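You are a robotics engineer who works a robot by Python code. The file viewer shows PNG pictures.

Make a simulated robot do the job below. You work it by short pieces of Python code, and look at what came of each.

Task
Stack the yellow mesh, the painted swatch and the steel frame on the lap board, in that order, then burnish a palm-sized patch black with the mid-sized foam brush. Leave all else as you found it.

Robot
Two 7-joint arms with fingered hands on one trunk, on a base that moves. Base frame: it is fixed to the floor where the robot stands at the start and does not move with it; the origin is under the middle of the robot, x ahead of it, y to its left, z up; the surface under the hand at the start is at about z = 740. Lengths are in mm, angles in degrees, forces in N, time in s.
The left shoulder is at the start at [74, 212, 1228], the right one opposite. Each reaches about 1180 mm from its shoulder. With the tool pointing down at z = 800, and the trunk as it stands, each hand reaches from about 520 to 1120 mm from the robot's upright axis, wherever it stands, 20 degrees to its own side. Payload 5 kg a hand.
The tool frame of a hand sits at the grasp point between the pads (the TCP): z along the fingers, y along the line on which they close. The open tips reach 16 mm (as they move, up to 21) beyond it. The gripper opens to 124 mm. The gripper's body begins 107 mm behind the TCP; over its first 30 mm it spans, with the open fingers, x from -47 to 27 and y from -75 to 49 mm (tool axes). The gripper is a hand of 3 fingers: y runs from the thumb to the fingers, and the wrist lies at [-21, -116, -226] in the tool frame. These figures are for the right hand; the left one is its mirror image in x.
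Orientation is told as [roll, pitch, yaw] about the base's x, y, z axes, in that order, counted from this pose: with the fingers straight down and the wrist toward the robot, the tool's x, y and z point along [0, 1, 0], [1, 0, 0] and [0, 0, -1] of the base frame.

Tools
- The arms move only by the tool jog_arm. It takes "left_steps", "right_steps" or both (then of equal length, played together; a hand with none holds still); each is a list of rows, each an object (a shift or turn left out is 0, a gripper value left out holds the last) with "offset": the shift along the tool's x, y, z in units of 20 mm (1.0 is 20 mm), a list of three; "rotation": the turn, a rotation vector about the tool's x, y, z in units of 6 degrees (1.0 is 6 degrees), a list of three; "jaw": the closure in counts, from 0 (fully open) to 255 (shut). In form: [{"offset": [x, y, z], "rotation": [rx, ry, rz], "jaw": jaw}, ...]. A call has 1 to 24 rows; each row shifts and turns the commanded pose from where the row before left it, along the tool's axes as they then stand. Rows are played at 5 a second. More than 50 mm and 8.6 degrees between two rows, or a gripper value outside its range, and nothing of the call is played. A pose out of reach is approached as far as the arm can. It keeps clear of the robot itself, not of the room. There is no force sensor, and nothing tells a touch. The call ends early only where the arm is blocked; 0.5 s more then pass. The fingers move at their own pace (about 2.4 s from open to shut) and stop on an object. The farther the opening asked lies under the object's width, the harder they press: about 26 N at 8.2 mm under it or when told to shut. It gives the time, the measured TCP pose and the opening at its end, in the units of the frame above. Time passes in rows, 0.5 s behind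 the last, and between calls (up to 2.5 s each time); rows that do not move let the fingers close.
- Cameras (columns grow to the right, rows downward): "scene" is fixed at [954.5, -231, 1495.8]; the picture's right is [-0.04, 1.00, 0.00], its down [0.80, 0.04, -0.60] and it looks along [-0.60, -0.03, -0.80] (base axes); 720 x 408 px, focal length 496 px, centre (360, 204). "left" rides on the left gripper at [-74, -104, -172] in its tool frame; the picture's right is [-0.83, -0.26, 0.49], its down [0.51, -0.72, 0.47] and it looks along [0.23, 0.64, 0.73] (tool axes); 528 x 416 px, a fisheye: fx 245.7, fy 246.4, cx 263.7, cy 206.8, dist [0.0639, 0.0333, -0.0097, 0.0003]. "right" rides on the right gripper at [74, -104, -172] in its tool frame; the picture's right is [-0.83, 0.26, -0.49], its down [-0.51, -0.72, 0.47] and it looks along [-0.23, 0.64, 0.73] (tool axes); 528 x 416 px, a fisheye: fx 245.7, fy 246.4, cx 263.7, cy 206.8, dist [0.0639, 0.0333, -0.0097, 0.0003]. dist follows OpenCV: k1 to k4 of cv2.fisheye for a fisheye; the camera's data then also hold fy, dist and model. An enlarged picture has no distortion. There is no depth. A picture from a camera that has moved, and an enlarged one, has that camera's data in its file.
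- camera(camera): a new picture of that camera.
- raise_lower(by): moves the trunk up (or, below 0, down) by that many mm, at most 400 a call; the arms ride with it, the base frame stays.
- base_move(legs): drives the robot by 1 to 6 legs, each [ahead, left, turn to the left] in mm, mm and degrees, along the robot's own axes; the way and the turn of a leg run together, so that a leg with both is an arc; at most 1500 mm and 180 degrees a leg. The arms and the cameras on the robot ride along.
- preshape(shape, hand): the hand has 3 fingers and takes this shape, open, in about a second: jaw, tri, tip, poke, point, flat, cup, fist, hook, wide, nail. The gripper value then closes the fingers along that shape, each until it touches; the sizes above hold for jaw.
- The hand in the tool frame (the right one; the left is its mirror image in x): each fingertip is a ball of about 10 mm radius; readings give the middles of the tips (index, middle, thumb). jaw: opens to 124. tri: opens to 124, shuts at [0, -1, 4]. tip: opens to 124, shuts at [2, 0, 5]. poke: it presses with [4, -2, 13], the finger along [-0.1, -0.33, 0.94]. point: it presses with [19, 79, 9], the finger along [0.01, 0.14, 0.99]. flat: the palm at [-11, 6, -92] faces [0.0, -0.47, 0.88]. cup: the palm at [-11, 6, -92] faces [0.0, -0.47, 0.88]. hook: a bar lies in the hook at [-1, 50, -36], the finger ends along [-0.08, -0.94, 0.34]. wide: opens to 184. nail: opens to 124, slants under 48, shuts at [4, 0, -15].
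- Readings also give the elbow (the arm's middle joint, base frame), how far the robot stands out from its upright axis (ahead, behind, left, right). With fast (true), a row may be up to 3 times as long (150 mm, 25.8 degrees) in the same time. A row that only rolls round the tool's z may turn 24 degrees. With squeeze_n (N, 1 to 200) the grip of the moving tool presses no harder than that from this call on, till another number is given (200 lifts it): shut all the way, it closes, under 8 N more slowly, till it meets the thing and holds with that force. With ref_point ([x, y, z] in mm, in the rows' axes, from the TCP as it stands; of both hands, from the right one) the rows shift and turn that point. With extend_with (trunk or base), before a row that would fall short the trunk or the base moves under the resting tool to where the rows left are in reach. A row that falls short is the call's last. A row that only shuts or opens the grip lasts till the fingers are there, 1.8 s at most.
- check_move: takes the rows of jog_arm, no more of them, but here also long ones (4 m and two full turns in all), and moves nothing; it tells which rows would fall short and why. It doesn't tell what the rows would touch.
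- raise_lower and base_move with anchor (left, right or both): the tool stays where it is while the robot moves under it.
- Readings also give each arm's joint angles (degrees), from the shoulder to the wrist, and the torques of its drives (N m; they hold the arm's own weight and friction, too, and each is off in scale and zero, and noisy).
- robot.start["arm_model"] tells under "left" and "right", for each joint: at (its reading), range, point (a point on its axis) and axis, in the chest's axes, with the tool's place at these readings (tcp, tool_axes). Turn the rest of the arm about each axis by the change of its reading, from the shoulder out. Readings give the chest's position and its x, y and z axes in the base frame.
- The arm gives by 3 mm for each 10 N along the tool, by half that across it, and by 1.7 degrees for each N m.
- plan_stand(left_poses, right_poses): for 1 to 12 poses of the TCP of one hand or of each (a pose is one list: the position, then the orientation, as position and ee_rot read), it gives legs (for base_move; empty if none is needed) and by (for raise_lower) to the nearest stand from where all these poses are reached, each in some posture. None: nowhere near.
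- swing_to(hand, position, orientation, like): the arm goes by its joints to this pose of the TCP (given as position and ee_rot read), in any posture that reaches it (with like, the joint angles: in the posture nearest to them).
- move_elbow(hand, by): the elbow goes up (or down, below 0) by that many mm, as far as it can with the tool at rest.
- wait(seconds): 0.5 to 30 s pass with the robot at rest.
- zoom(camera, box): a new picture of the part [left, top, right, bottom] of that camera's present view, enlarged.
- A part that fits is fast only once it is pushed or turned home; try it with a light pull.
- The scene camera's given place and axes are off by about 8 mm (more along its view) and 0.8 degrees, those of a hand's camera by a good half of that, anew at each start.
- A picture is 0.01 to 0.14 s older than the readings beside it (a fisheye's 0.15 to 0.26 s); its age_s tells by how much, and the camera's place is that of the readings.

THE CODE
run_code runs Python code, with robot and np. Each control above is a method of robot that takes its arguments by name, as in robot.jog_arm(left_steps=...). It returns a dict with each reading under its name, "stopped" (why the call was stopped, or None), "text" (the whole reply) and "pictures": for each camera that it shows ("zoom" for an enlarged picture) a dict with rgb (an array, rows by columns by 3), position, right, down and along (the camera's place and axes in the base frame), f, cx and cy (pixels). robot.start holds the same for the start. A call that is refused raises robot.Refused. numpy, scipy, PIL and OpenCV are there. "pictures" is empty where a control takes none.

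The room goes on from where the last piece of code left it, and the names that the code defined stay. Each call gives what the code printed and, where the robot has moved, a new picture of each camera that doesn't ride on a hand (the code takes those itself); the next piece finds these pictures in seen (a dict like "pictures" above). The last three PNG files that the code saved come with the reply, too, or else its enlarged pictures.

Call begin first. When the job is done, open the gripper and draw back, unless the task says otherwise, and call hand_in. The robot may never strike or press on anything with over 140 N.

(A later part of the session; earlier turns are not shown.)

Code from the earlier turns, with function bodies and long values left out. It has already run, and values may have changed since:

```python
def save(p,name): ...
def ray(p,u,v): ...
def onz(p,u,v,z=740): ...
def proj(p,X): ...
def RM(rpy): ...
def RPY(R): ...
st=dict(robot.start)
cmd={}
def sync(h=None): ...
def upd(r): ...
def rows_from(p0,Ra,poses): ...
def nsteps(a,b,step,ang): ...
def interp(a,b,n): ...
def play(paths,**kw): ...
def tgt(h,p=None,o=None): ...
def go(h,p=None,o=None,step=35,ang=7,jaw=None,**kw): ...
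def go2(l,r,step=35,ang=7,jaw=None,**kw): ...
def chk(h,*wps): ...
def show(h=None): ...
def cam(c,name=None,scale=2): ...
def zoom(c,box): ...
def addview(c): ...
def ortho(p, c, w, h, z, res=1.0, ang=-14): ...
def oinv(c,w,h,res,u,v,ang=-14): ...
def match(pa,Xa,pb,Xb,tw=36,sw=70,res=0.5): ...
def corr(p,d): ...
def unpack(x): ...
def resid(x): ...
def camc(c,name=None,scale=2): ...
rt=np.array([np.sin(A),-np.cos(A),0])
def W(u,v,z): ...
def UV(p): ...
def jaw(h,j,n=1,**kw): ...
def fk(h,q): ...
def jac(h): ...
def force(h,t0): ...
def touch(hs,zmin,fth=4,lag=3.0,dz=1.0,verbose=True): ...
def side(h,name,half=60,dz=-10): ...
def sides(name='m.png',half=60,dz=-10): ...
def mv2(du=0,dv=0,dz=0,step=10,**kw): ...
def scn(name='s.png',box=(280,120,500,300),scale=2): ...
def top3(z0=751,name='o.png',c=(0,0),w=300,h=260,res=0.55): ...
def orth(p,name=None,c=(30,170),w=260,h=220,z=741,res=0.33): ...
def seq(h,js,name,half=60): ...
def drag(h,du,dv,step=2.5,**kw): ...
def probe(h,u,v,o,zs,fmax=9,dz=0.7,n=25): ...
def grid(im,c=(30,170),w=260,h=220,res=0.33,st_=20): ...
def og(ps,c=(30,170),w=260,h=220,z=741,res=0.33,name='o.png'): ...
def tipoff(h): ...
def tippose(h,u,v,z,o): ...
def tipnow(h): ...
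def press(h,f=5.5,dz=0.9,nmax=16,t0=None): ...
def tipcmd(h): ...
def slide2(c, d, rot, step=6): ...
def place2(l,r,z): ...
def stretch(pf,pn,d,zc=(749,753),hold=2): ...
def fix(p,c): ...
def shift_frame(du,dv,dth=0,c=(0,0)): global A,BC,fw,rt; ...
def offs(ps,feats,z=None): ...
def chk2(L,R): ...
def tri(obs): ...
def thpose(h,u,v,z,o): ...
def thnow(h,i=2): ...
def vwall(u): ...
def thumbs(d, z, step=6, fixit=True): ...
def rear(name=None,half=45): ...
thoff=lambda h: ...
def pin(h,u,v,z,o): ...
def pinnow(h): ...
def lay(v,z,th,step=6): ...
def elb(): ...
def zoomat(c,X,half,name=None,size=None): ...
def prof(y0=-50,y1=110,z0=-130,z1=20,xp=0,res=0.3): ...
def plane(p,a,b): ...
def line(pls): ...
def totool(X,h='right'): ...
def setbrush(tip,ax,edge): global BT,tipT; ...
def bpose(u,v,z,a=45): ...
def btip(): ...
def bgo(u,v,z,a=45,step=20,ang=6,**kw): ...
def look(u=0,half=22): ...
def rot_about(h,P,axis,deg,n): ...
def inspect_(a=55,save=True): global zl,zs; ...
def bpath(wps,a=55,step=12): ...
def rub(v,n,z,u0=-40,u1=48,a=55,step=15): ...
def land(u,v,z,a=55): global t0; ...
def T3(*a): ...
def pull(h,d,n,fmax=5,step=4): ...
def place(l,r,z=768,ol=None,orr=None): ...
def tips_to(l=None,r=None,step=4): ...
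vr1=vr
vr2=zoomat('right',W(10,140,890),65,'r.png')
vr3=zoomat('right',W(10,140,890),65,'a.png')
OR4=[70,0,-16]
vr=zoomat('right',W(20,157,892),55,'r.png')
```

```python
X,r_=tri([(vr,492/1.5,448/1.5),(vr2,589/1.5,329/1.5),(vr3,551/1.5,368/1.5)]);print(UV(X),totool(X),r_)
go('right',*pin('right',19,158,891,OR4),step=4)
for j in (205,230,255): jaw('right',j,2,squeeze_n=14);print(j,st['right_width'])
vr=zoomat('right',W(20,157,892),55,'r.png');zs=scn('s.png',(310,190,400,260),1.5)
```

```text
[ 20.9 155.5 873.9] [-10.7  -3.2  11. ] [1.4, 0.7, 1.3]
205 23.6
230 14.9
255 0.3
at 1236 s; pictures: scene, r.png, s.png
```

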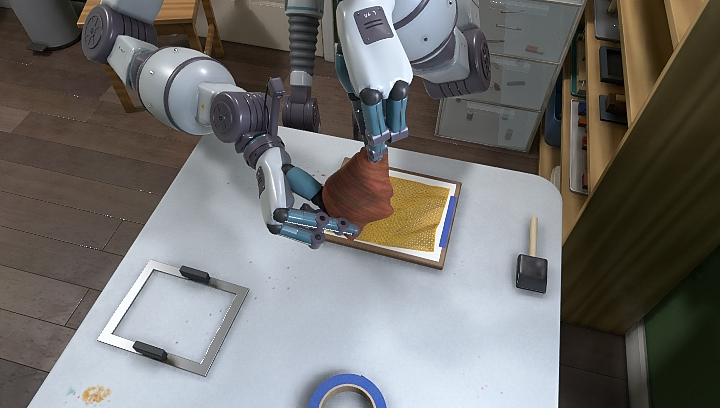

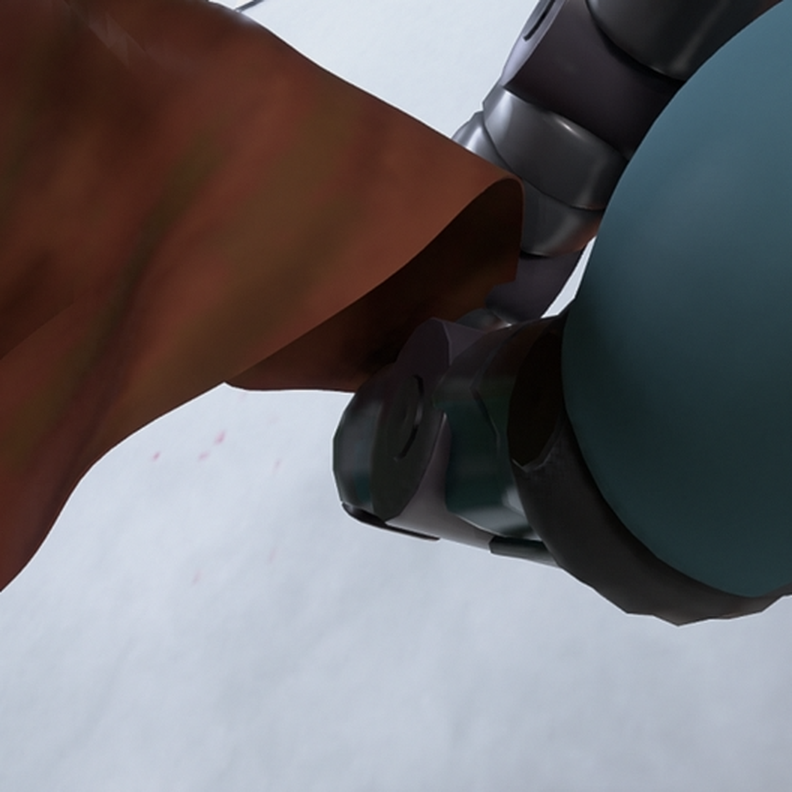

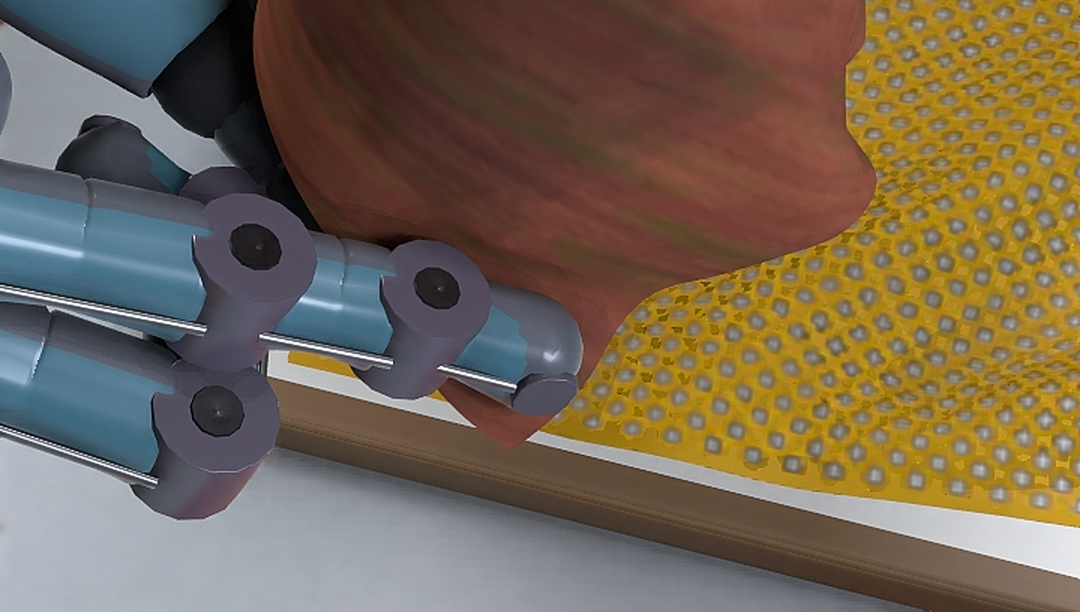

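```python
go2(pin('left',-25,130,1030,[0,-10,0]),pin('right',75,145,930,[50,0,-12]),step=12,ang=4)
go2(pin('left',-55,130,1000,[0,-10,-25]),pin('right',88,135,1000,[20,-10,-5]),step=12,ang=4);elb()
t0=np.array(st['right_joint torques'])
for i in range(5):
    go('right',cmd['right'][0]+5*rt,step=3);f=force('right',t0);print(np.linalg.norm(pinnow('left')-pinnow('right')),-f@rt,st['right_width'],st['left_width'])
    if -f@rt>3: break
zs=scn('s.png',(250,110,470,270),2);pl=camc('left','l.png');pr=camc('right','r.png')
```

```text
L elbow [108.0, 25.9, 899.8] out y 105 R elbow [204.3, -814.6, 1072.9]
152.1955330840282 2.349690034732959 0.3 5.6
158.4506924720114 2.9005277811995636 0.3 5.6
161.22526187967307 3.058908655988336 0.3 5.6
at 1247 s; pictures: scene, s.png, l.png, r.png
```

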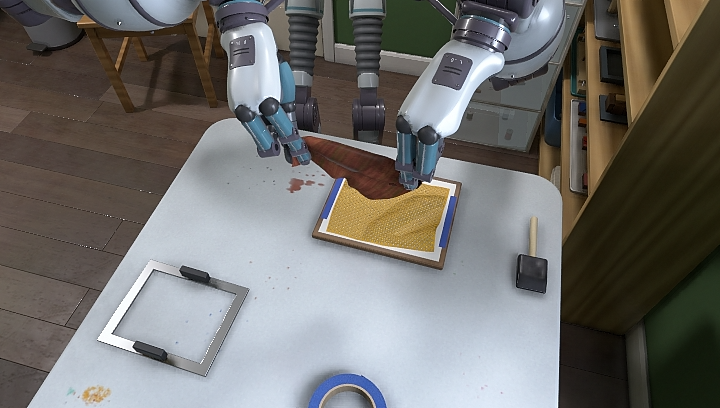

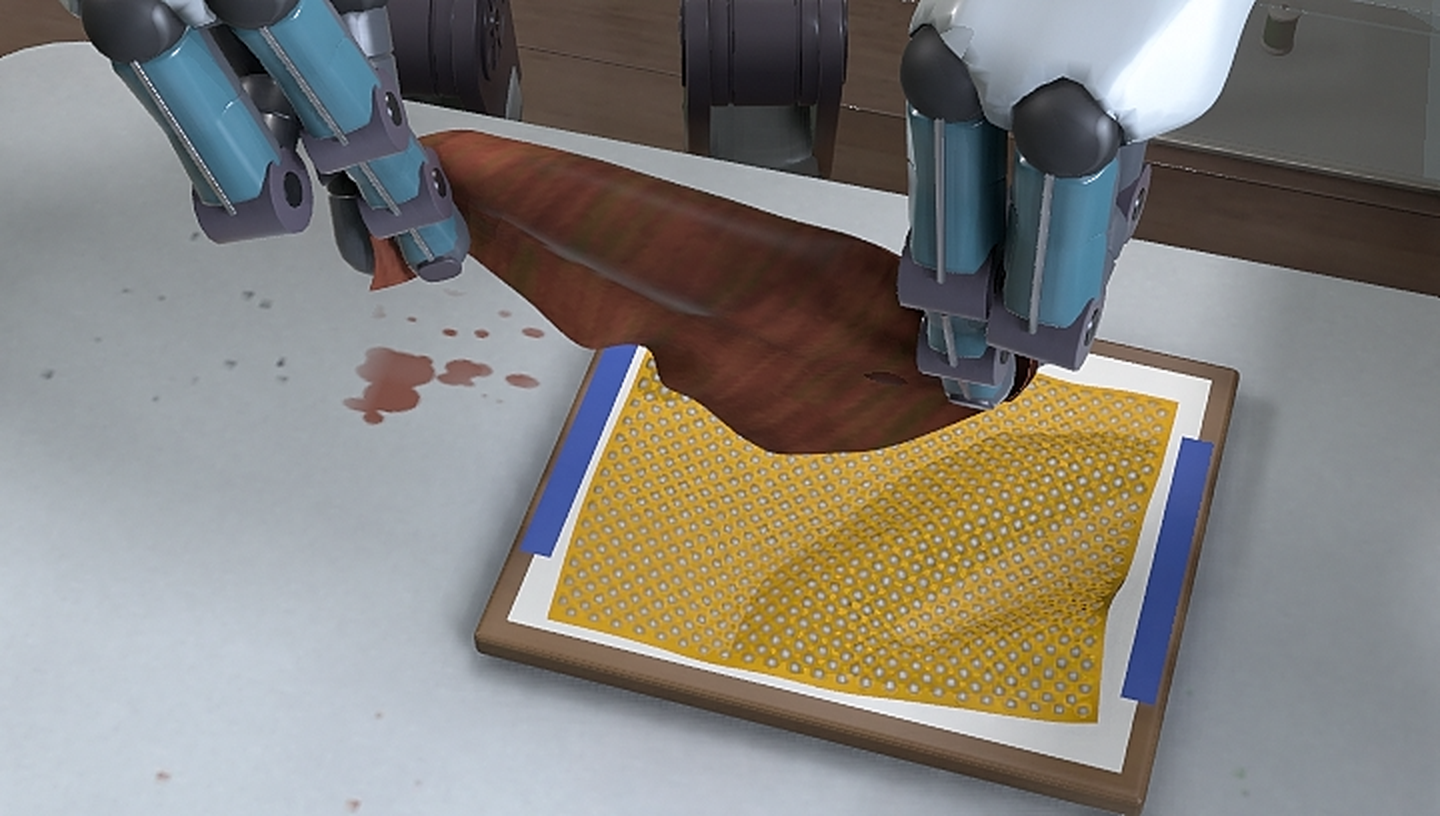

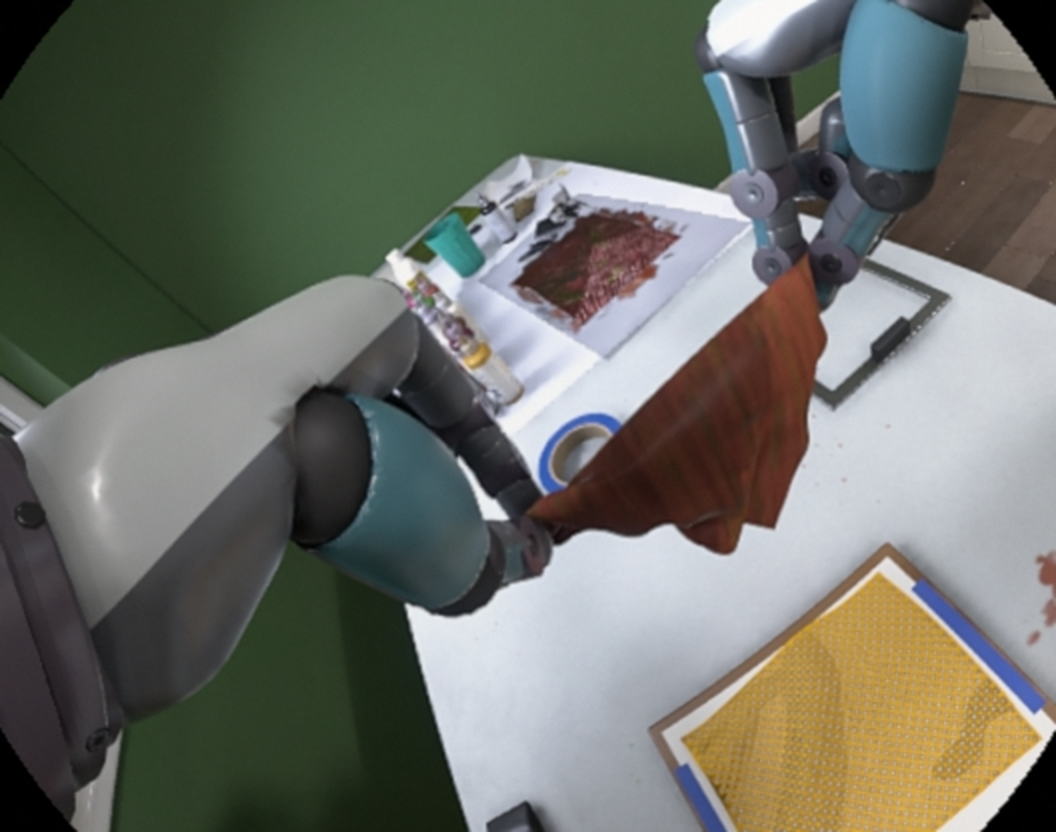

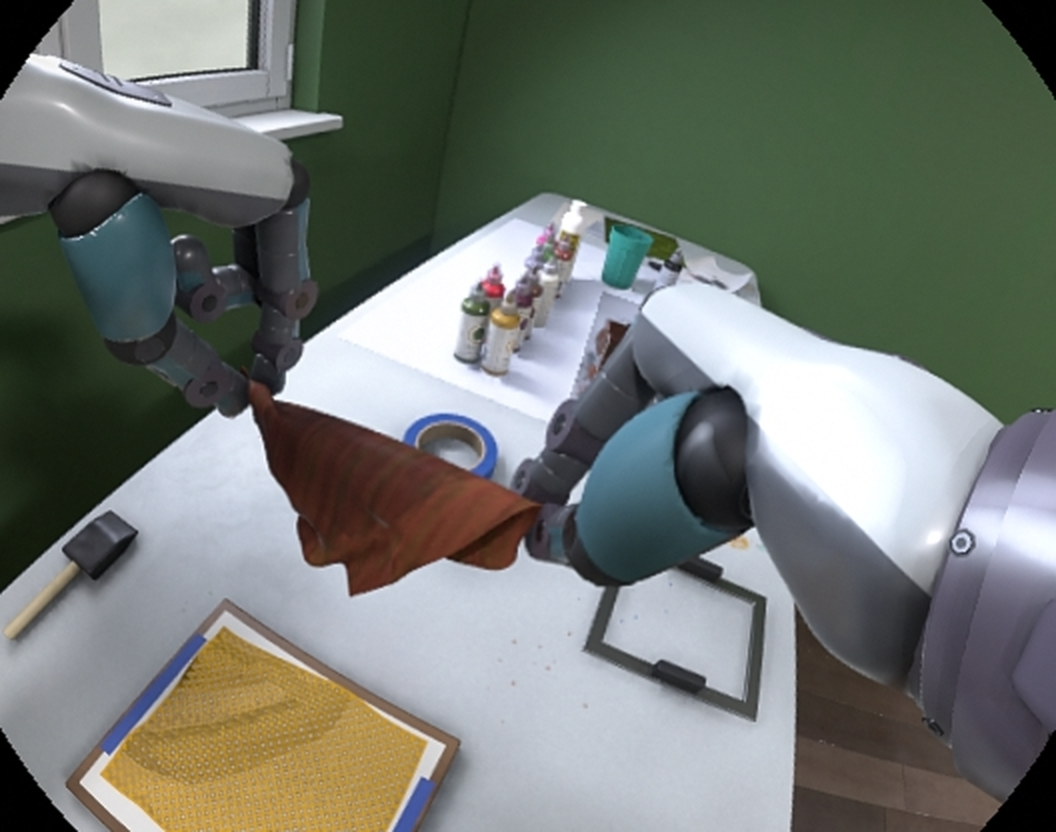

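```python
go2(pin('left',-15,130,945,[-15,-10,-25]),pin('right',70,135,1060,[10,-10,-5]),step=12,ang=4)
for j in (225,190,160): jaw('left',j,2)
go('left',*pin('left',-60,125,965,[-25,-10,-20]),step=10)
go('left',*pin('left',-110,110,900,[-55,0,-10]),step=20,ang=5);elb()
upd(robot.wait(seconds=1.5))
pl=camc('left','l.png');vl1=zoomat('left',W(60,130,930),70,'a.png');pr=camc('right','r.png')
```

```text
L elbow [52.9, -4.3, 841.7] out y 175 R elbow [246.0, -764.6, 1126.2]
at 1258 s; pictures: scene, l.png, a.png, r.png
```

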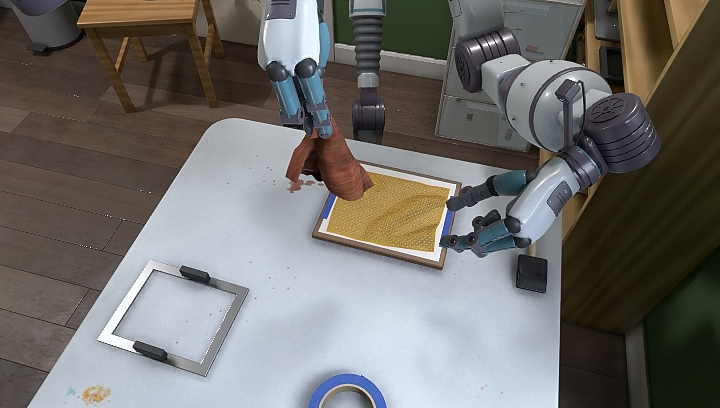

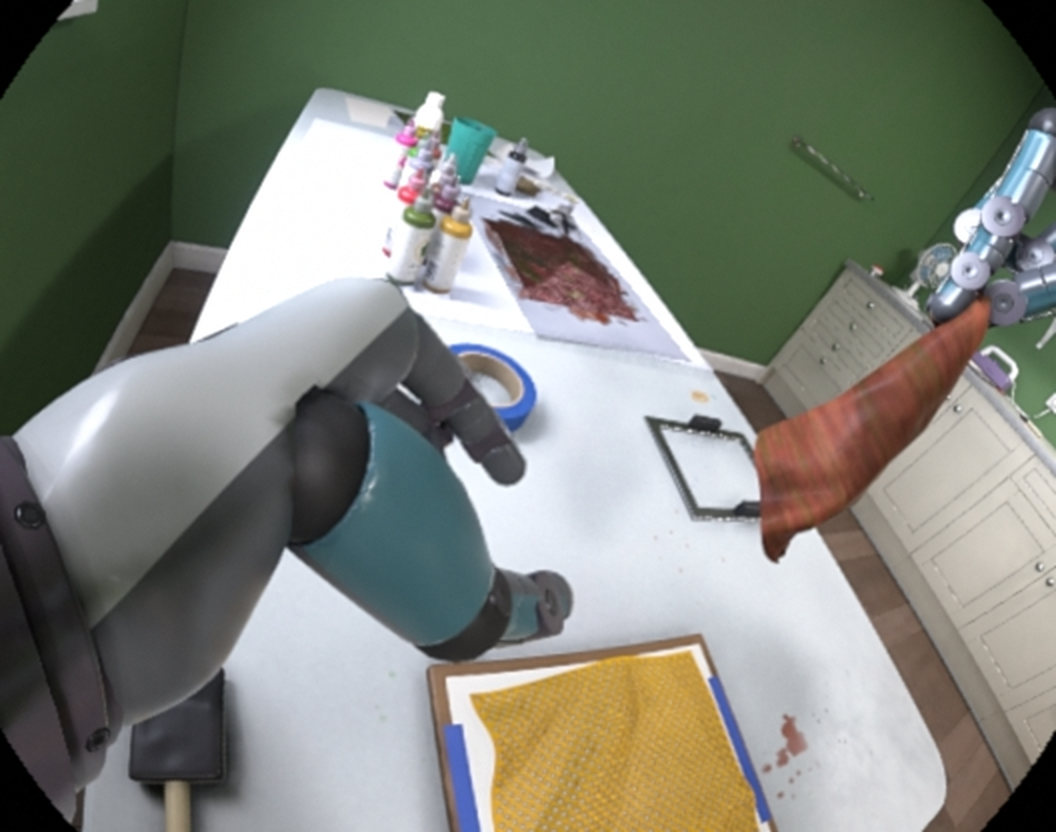

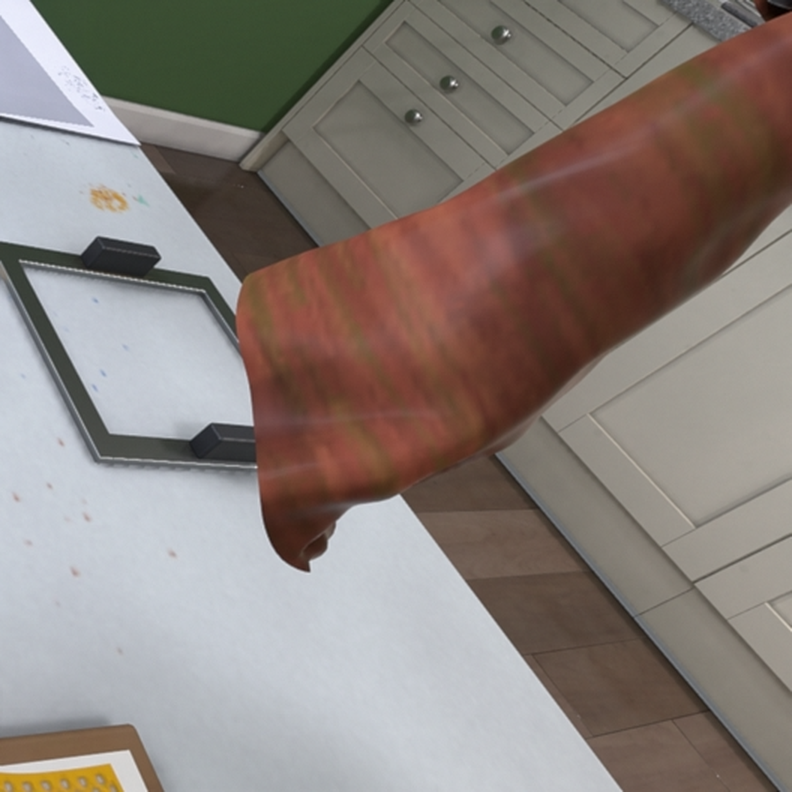

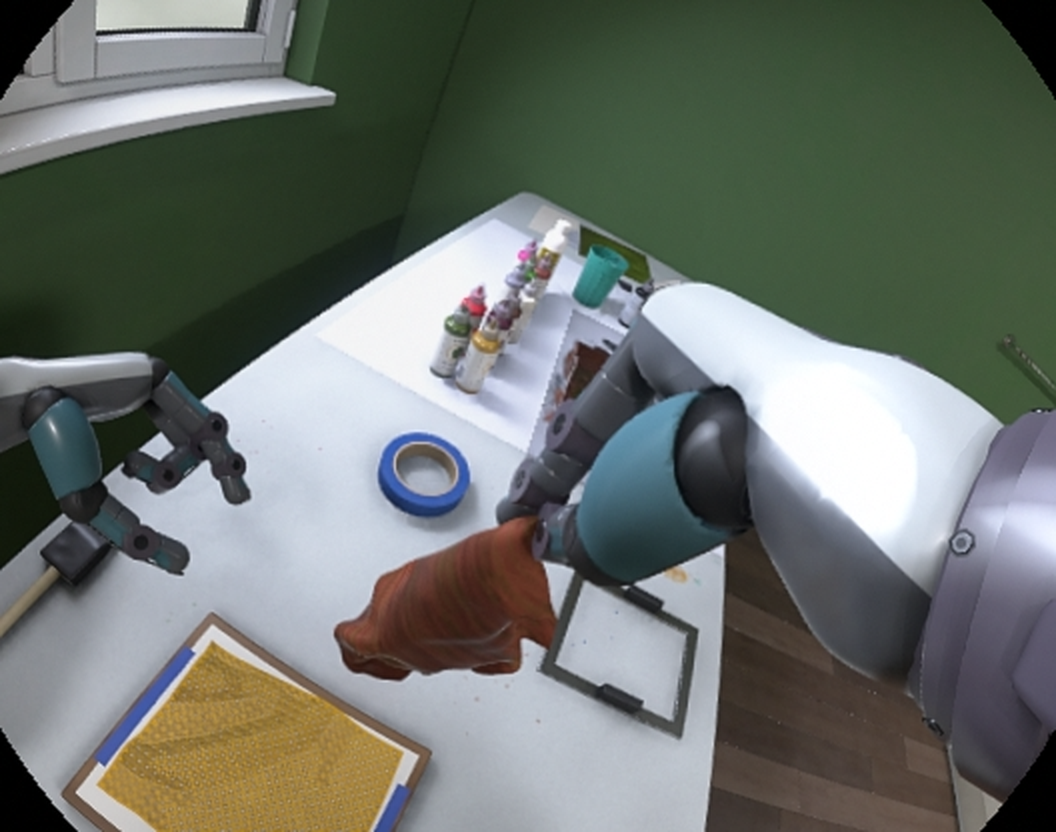

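```python
zs=scn('s.png',(265,115,405,215),2);vr=zoomat('right',W(65,125,930),70,'r.png')
go('left',*pin('left',-60,0,870,[-55,-5,5]),step=25);elb()
vl2=zoomat('left',W(65,125,930),70,'a.png')
```

```text
L elbow [-116.5, -38.2, 766.3] out y 129 R elbow [243.7, -767.1, 1127.6]
at 1260 s; pictures: scene, s.png, r.png, a.png
```

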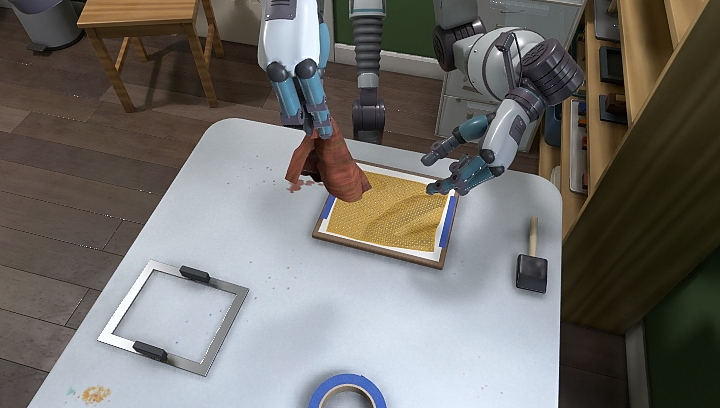

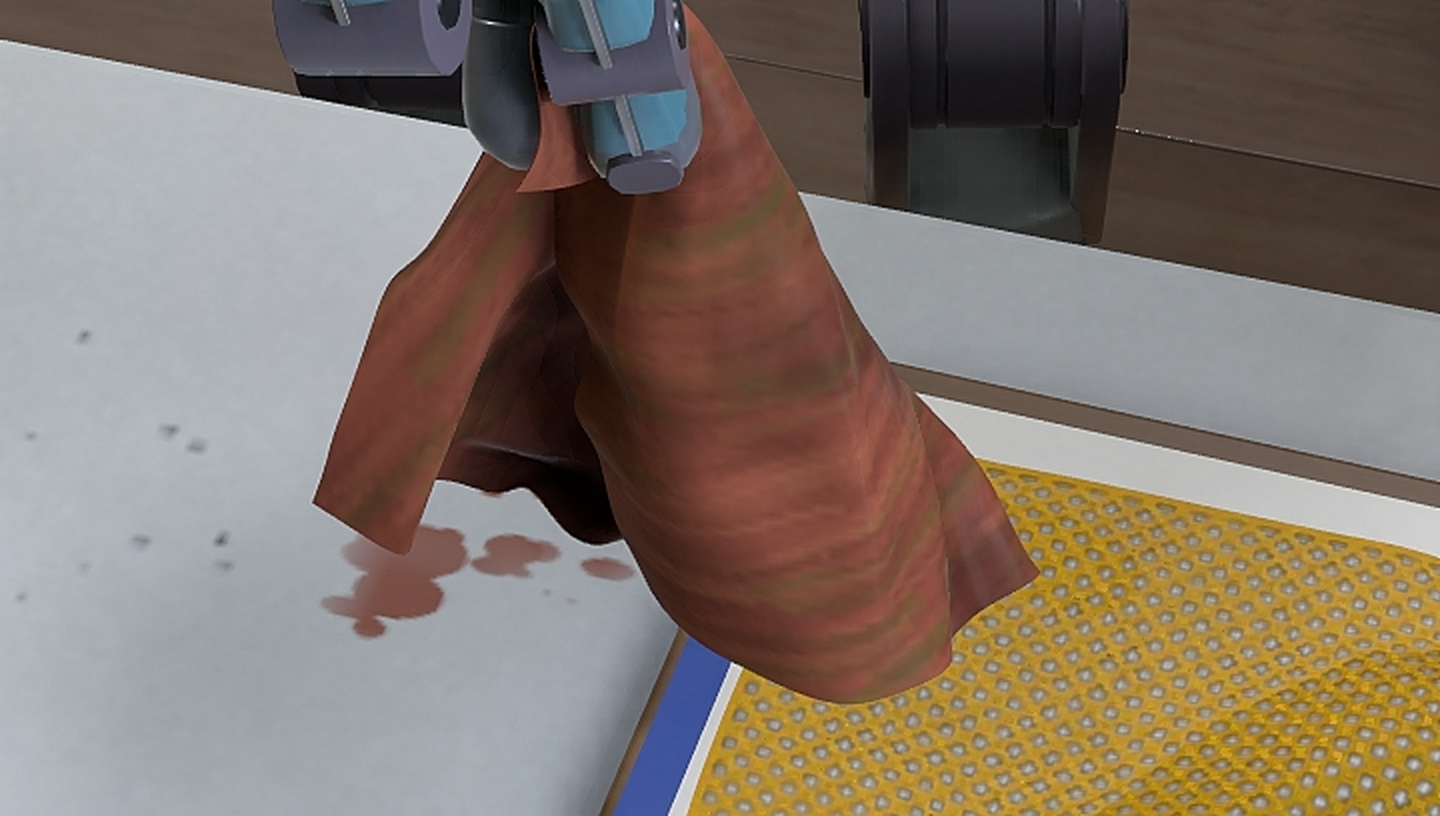

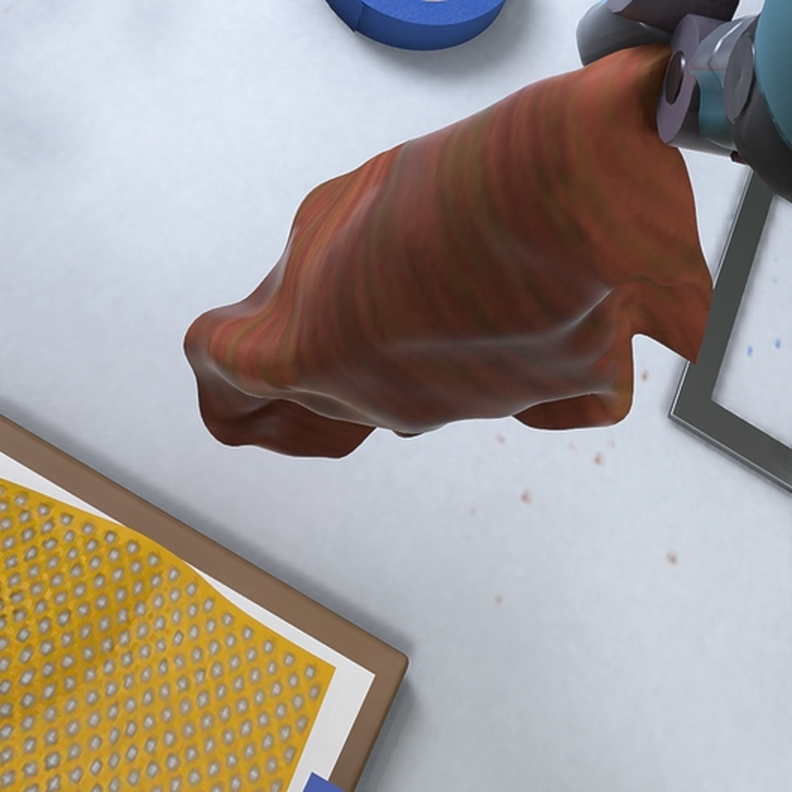

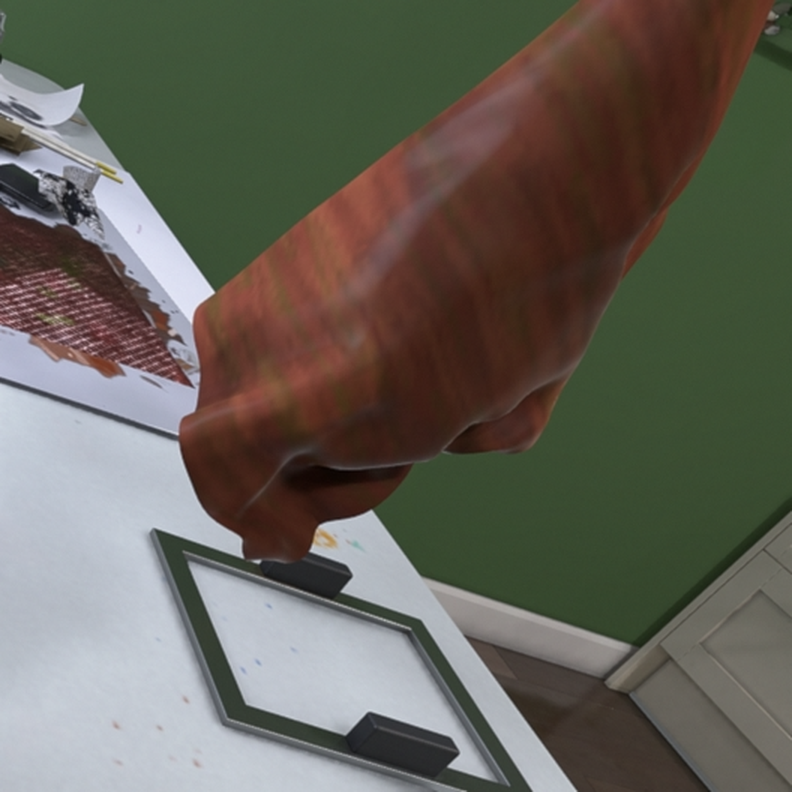

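```python
cNL=T3((zs,(315,502),2),(vr,(697,362),1.5));k1=T3((zs,(405,552),2),(vr,(637,335),1.5));k2=T3((zs,(395,277),2),(vr,(710,290),1.5));print(pinnow('right'))
for yw in (80,100,120,140):
    for pos in ((70,100),(130,40)):
        print(yw,pos,chk('right',pin('right',*pos,1060,[10,-10,45]),pin('right',*pos,1060,[10,-10,yw]))[:170].split('\n')[0])
```

```text
[126.7 141.7 955.1] [2.4, 2.4]
[110.3 143.1 948.5] [2.5, 2.5]
[ 109.7  131.2 1006. ] [2.3, 2.3]
[  71.2  136.3 1057.7]
80 (70, 100) every row is in reach
80 (130, 40) every row is in reach
100 (70, 100) every row is in reach
100 (130, 40) every row is in reach
120 (70, 100) every row is in reach
120 (130, 40) every row is in reach
140 (70, 100) every row is in reach
140 (130, 40) every row is in reach
at 1262 s; pictures: scene
```

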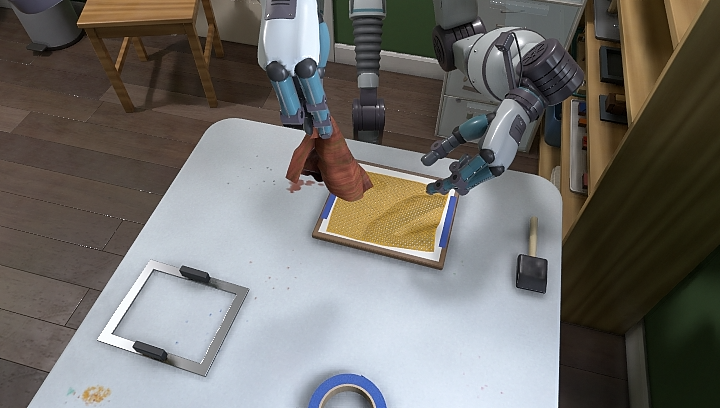

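```python
Or5=[0,-10,35]
wp=[(335,145,1000),(335,145,945),(300,118,900),(255,83,850),(210,48,800),(165,14,768)]
print(chk('right',*[pin('right',*w,Or5) for w in wp]))
go('left',*pin('left',-80,0,900,[0,-10,-35]),step=25);elb()
go('right',*pin('right',*wp[0],Or5),step=22,ang=4);upd(robot.wait(seconds=1))
a=scn('s0.png',(100,120,340,300),1.5)
for w in wp[1:4]: go('right',*pin('right',*w,Or5),step=12)
vl=zoomat('left',W(290,110,790),45,'a.png');zs=scn('s.png',(100,120,340,300),1.5)
```

```text
every row is in reach
right fingertips at the last pose, as now bent (base frame): [[361.0, -364.0, 767.0], [361.0, -391.0, 840.0], [368.0, -380.0, 768.0]]
L elbow [-35.3, 96.9, 847.4] out y 182 R elbow [243.7, -767.1, 1127.6]
at 1274 s; pictures: scene, s0.png, a.png, s.png
```

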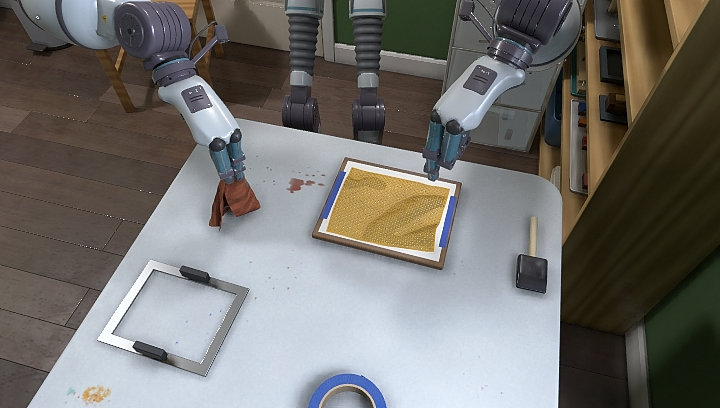

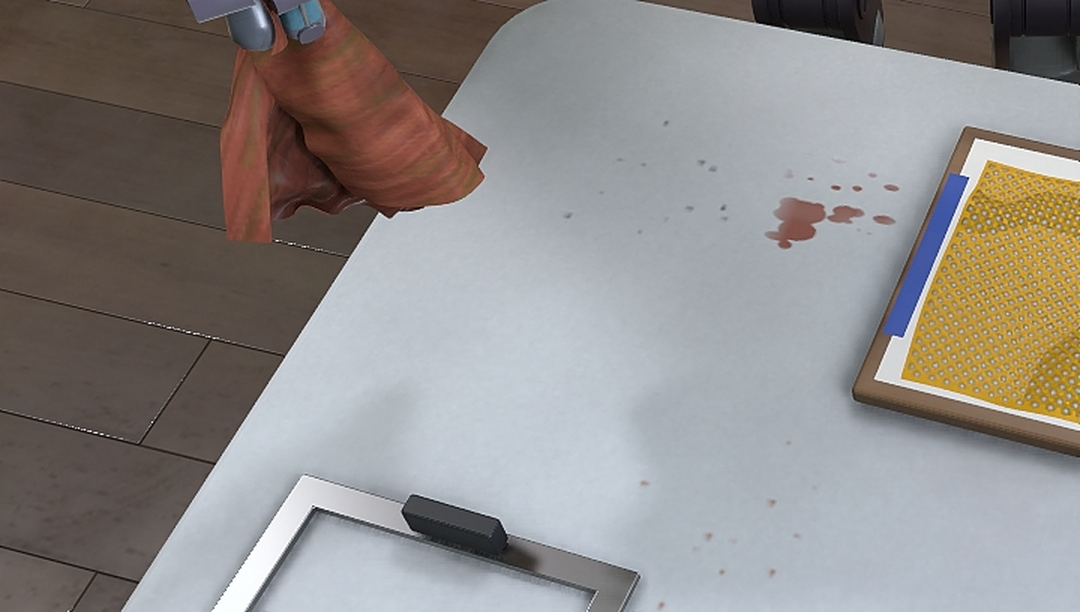

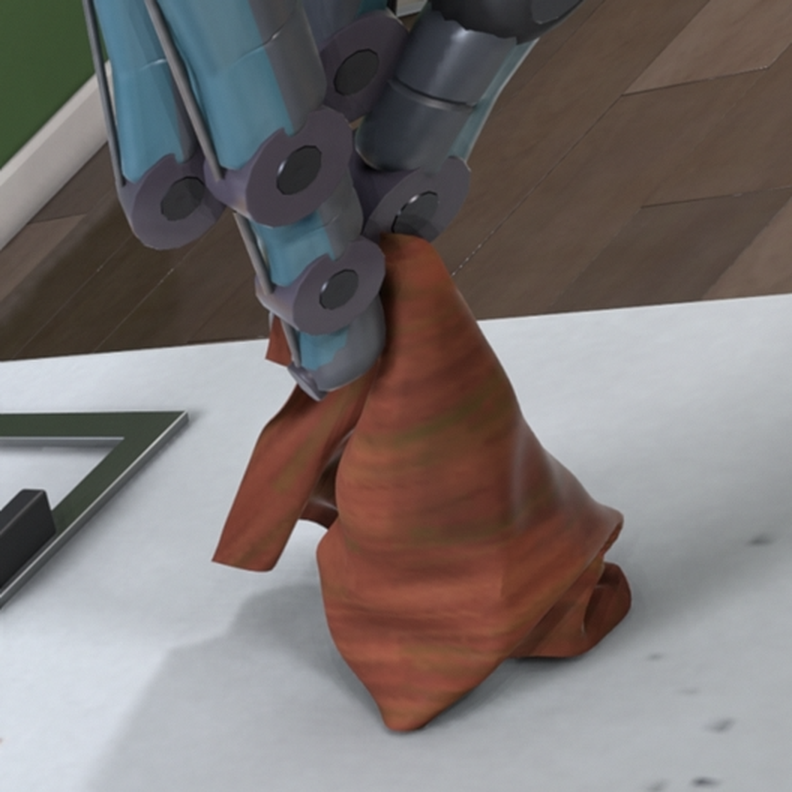

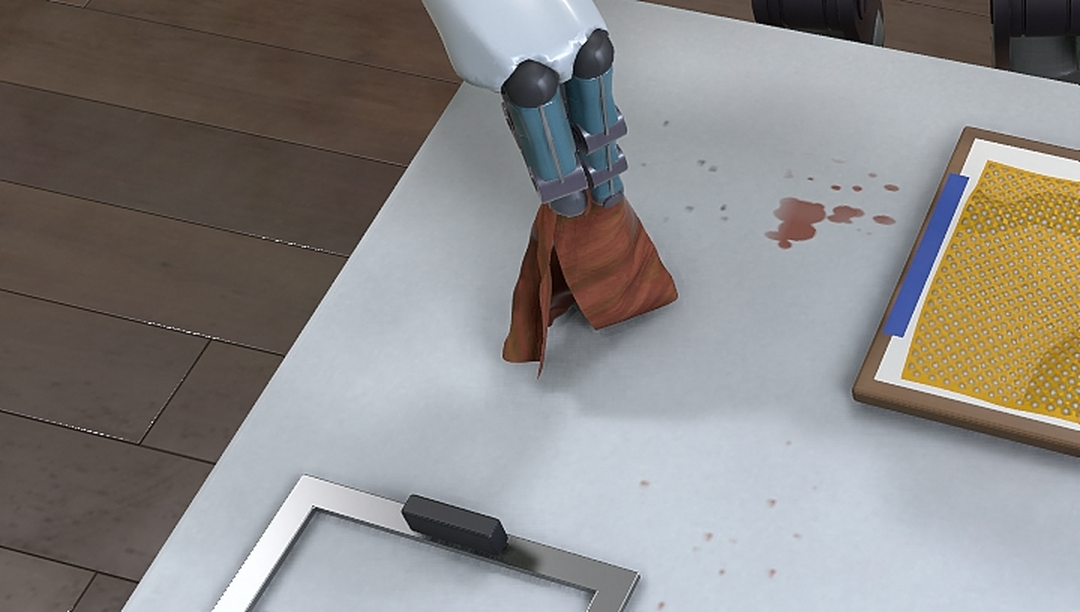

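```python
go('right',*pin('right',205,40,815,Or5),step=10)
a=scn('s0.png',(160,120,340,260),1.5)
go('right',*pin('right',160,-5,778,Or5),step=10)
vl=zoomat('left',W(220,50,770),50,'a.png');zs=scn('s.png',(160,120,340,260),1.5)
```

```text
at 1282 s; pictures: scene, s0.png, a.png, s.png
```

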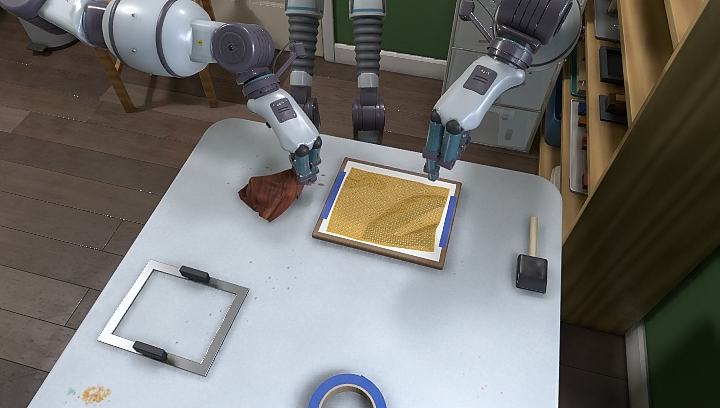

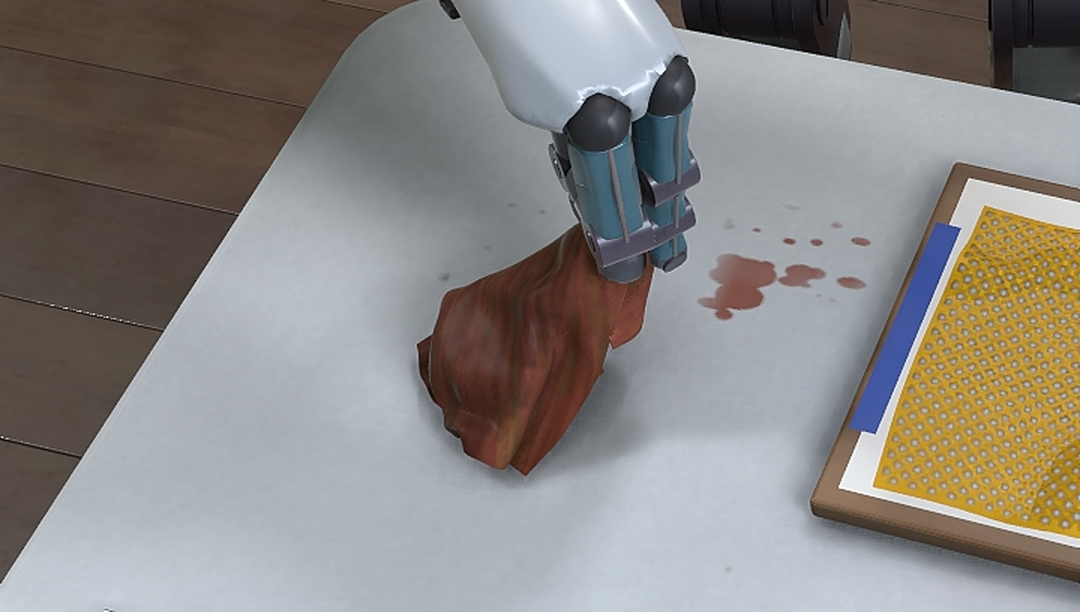

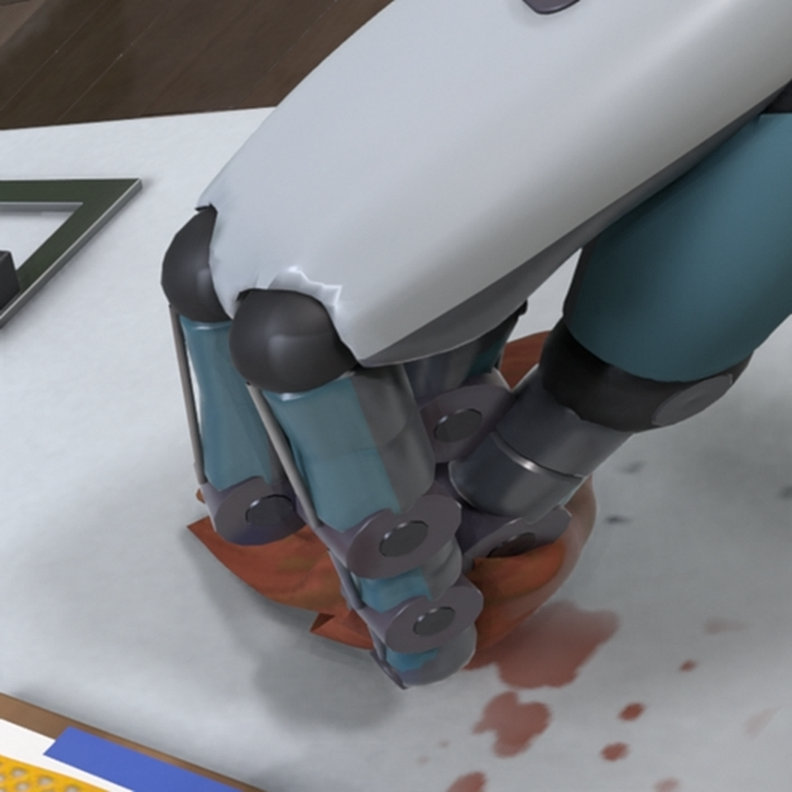

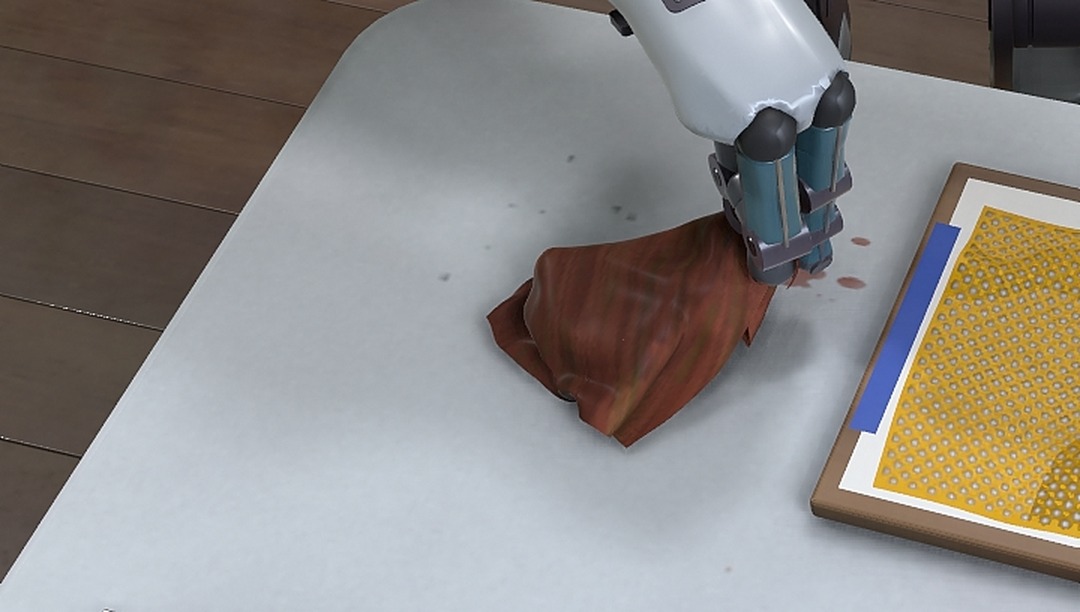

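```python
go('right',*pin('right',165,0,762,Or5),step=6)
for j in (230,205,185): jaw('right',j,2)
go('right',*pin('right',160,-5,800,Or5),step=8)
go('right',*pin('right',200,-50,860,[0,-10,-10]),step=20)
go('left',*pin('left',60,110,860,[0,-10,-70]),step=25);elb()
vl=zoomat('left',W(230,60,755),60,'a.png');zs=scn('s.png',(215,150,335,240),2);vr=zoomat('right',W(230,60,755),60,'r.png')
```

```text
L elbow [88.4, 15.7, 873.9] out y 98 R elbow [110.4, -806.0, 923.7]
at 1294 s; pictures: scene, a.png, s.png, r.png
```

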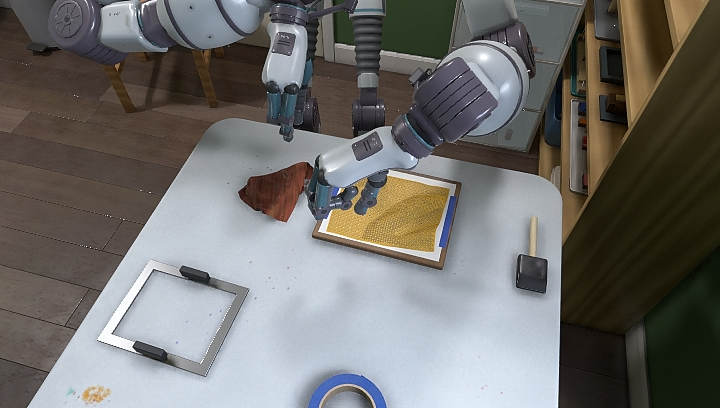

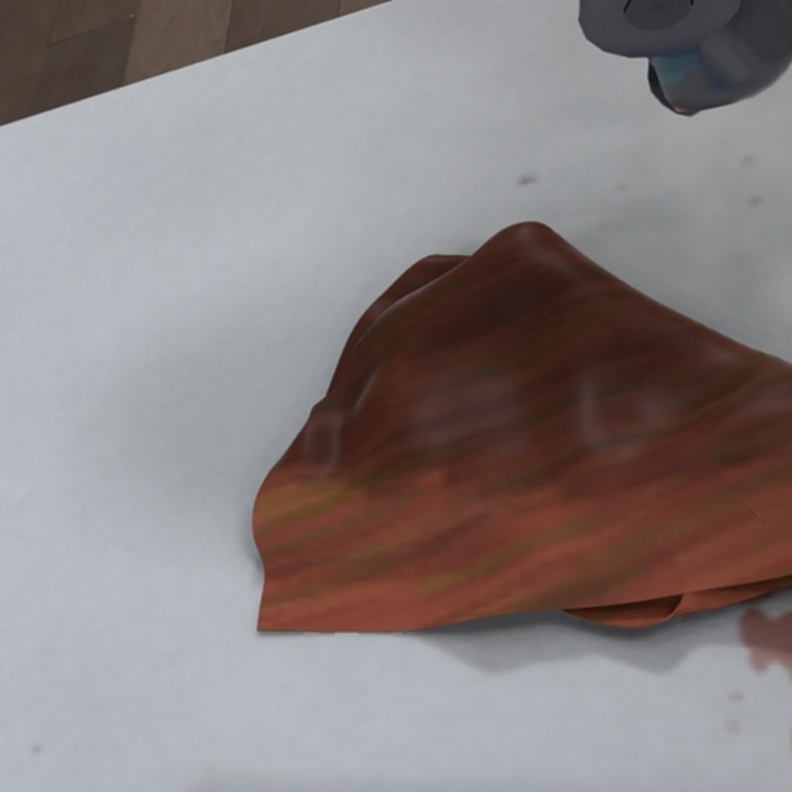

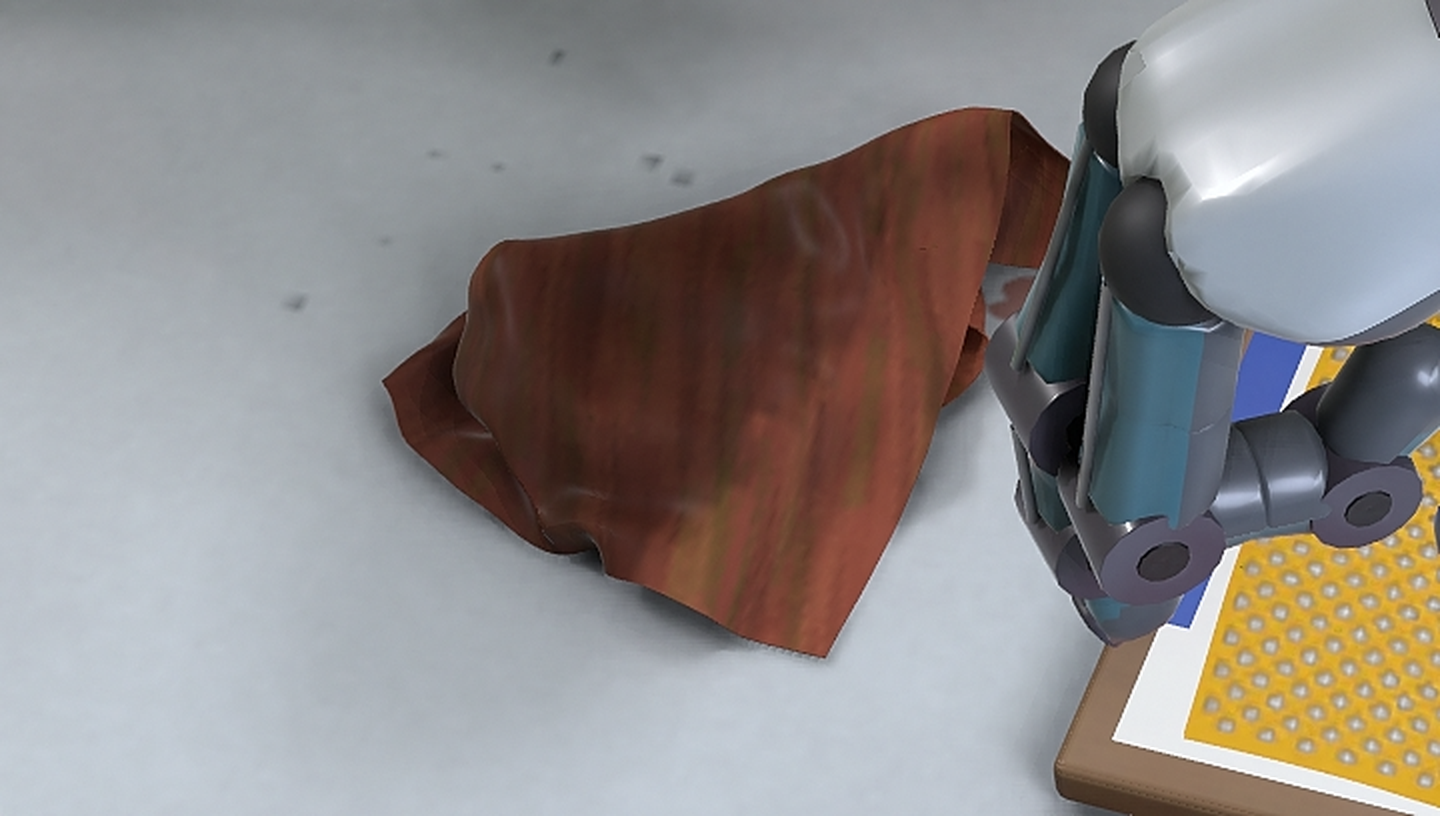

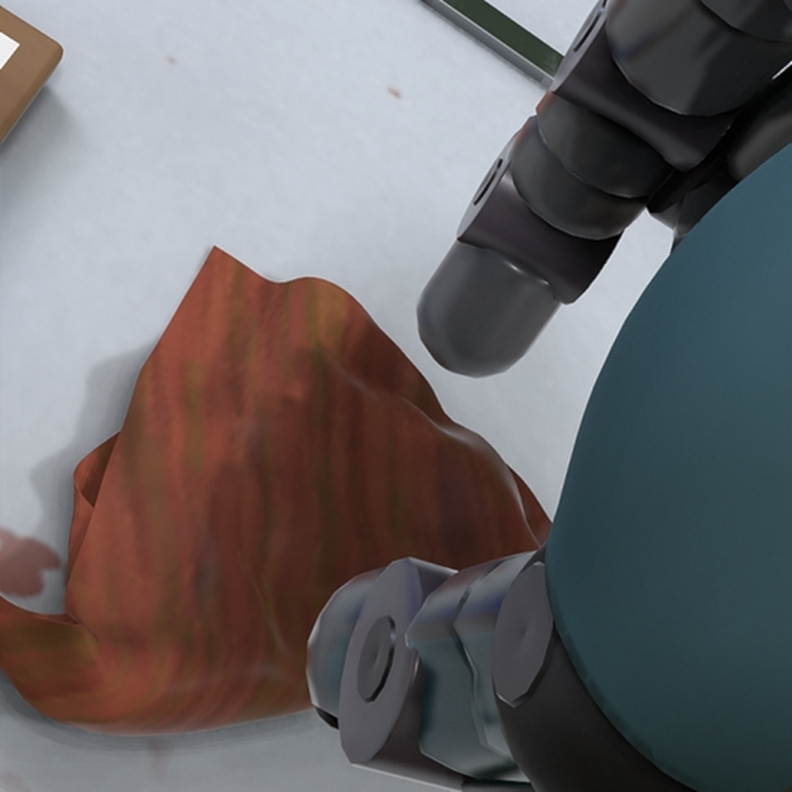

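```python
go2(pin('left',40,-40,850,[0,-15,-45]),pin('right',300,-40,860,[0,-10,20]),step=25);elb()
vl=zoomat('left',W(165,10,755),45,'a.png');zs=scn('s.png',(265,145,335,200),2);vr=zoomat('right',W(165,10,755),45,'r.png')
```

```text
L elbow [-101.3, 62.8, 810.4] out y 144 R elbow [-1.9, -980.5, 1044.6]
at 1296 s; pictures: scene, a.png, s.png, r.png
```

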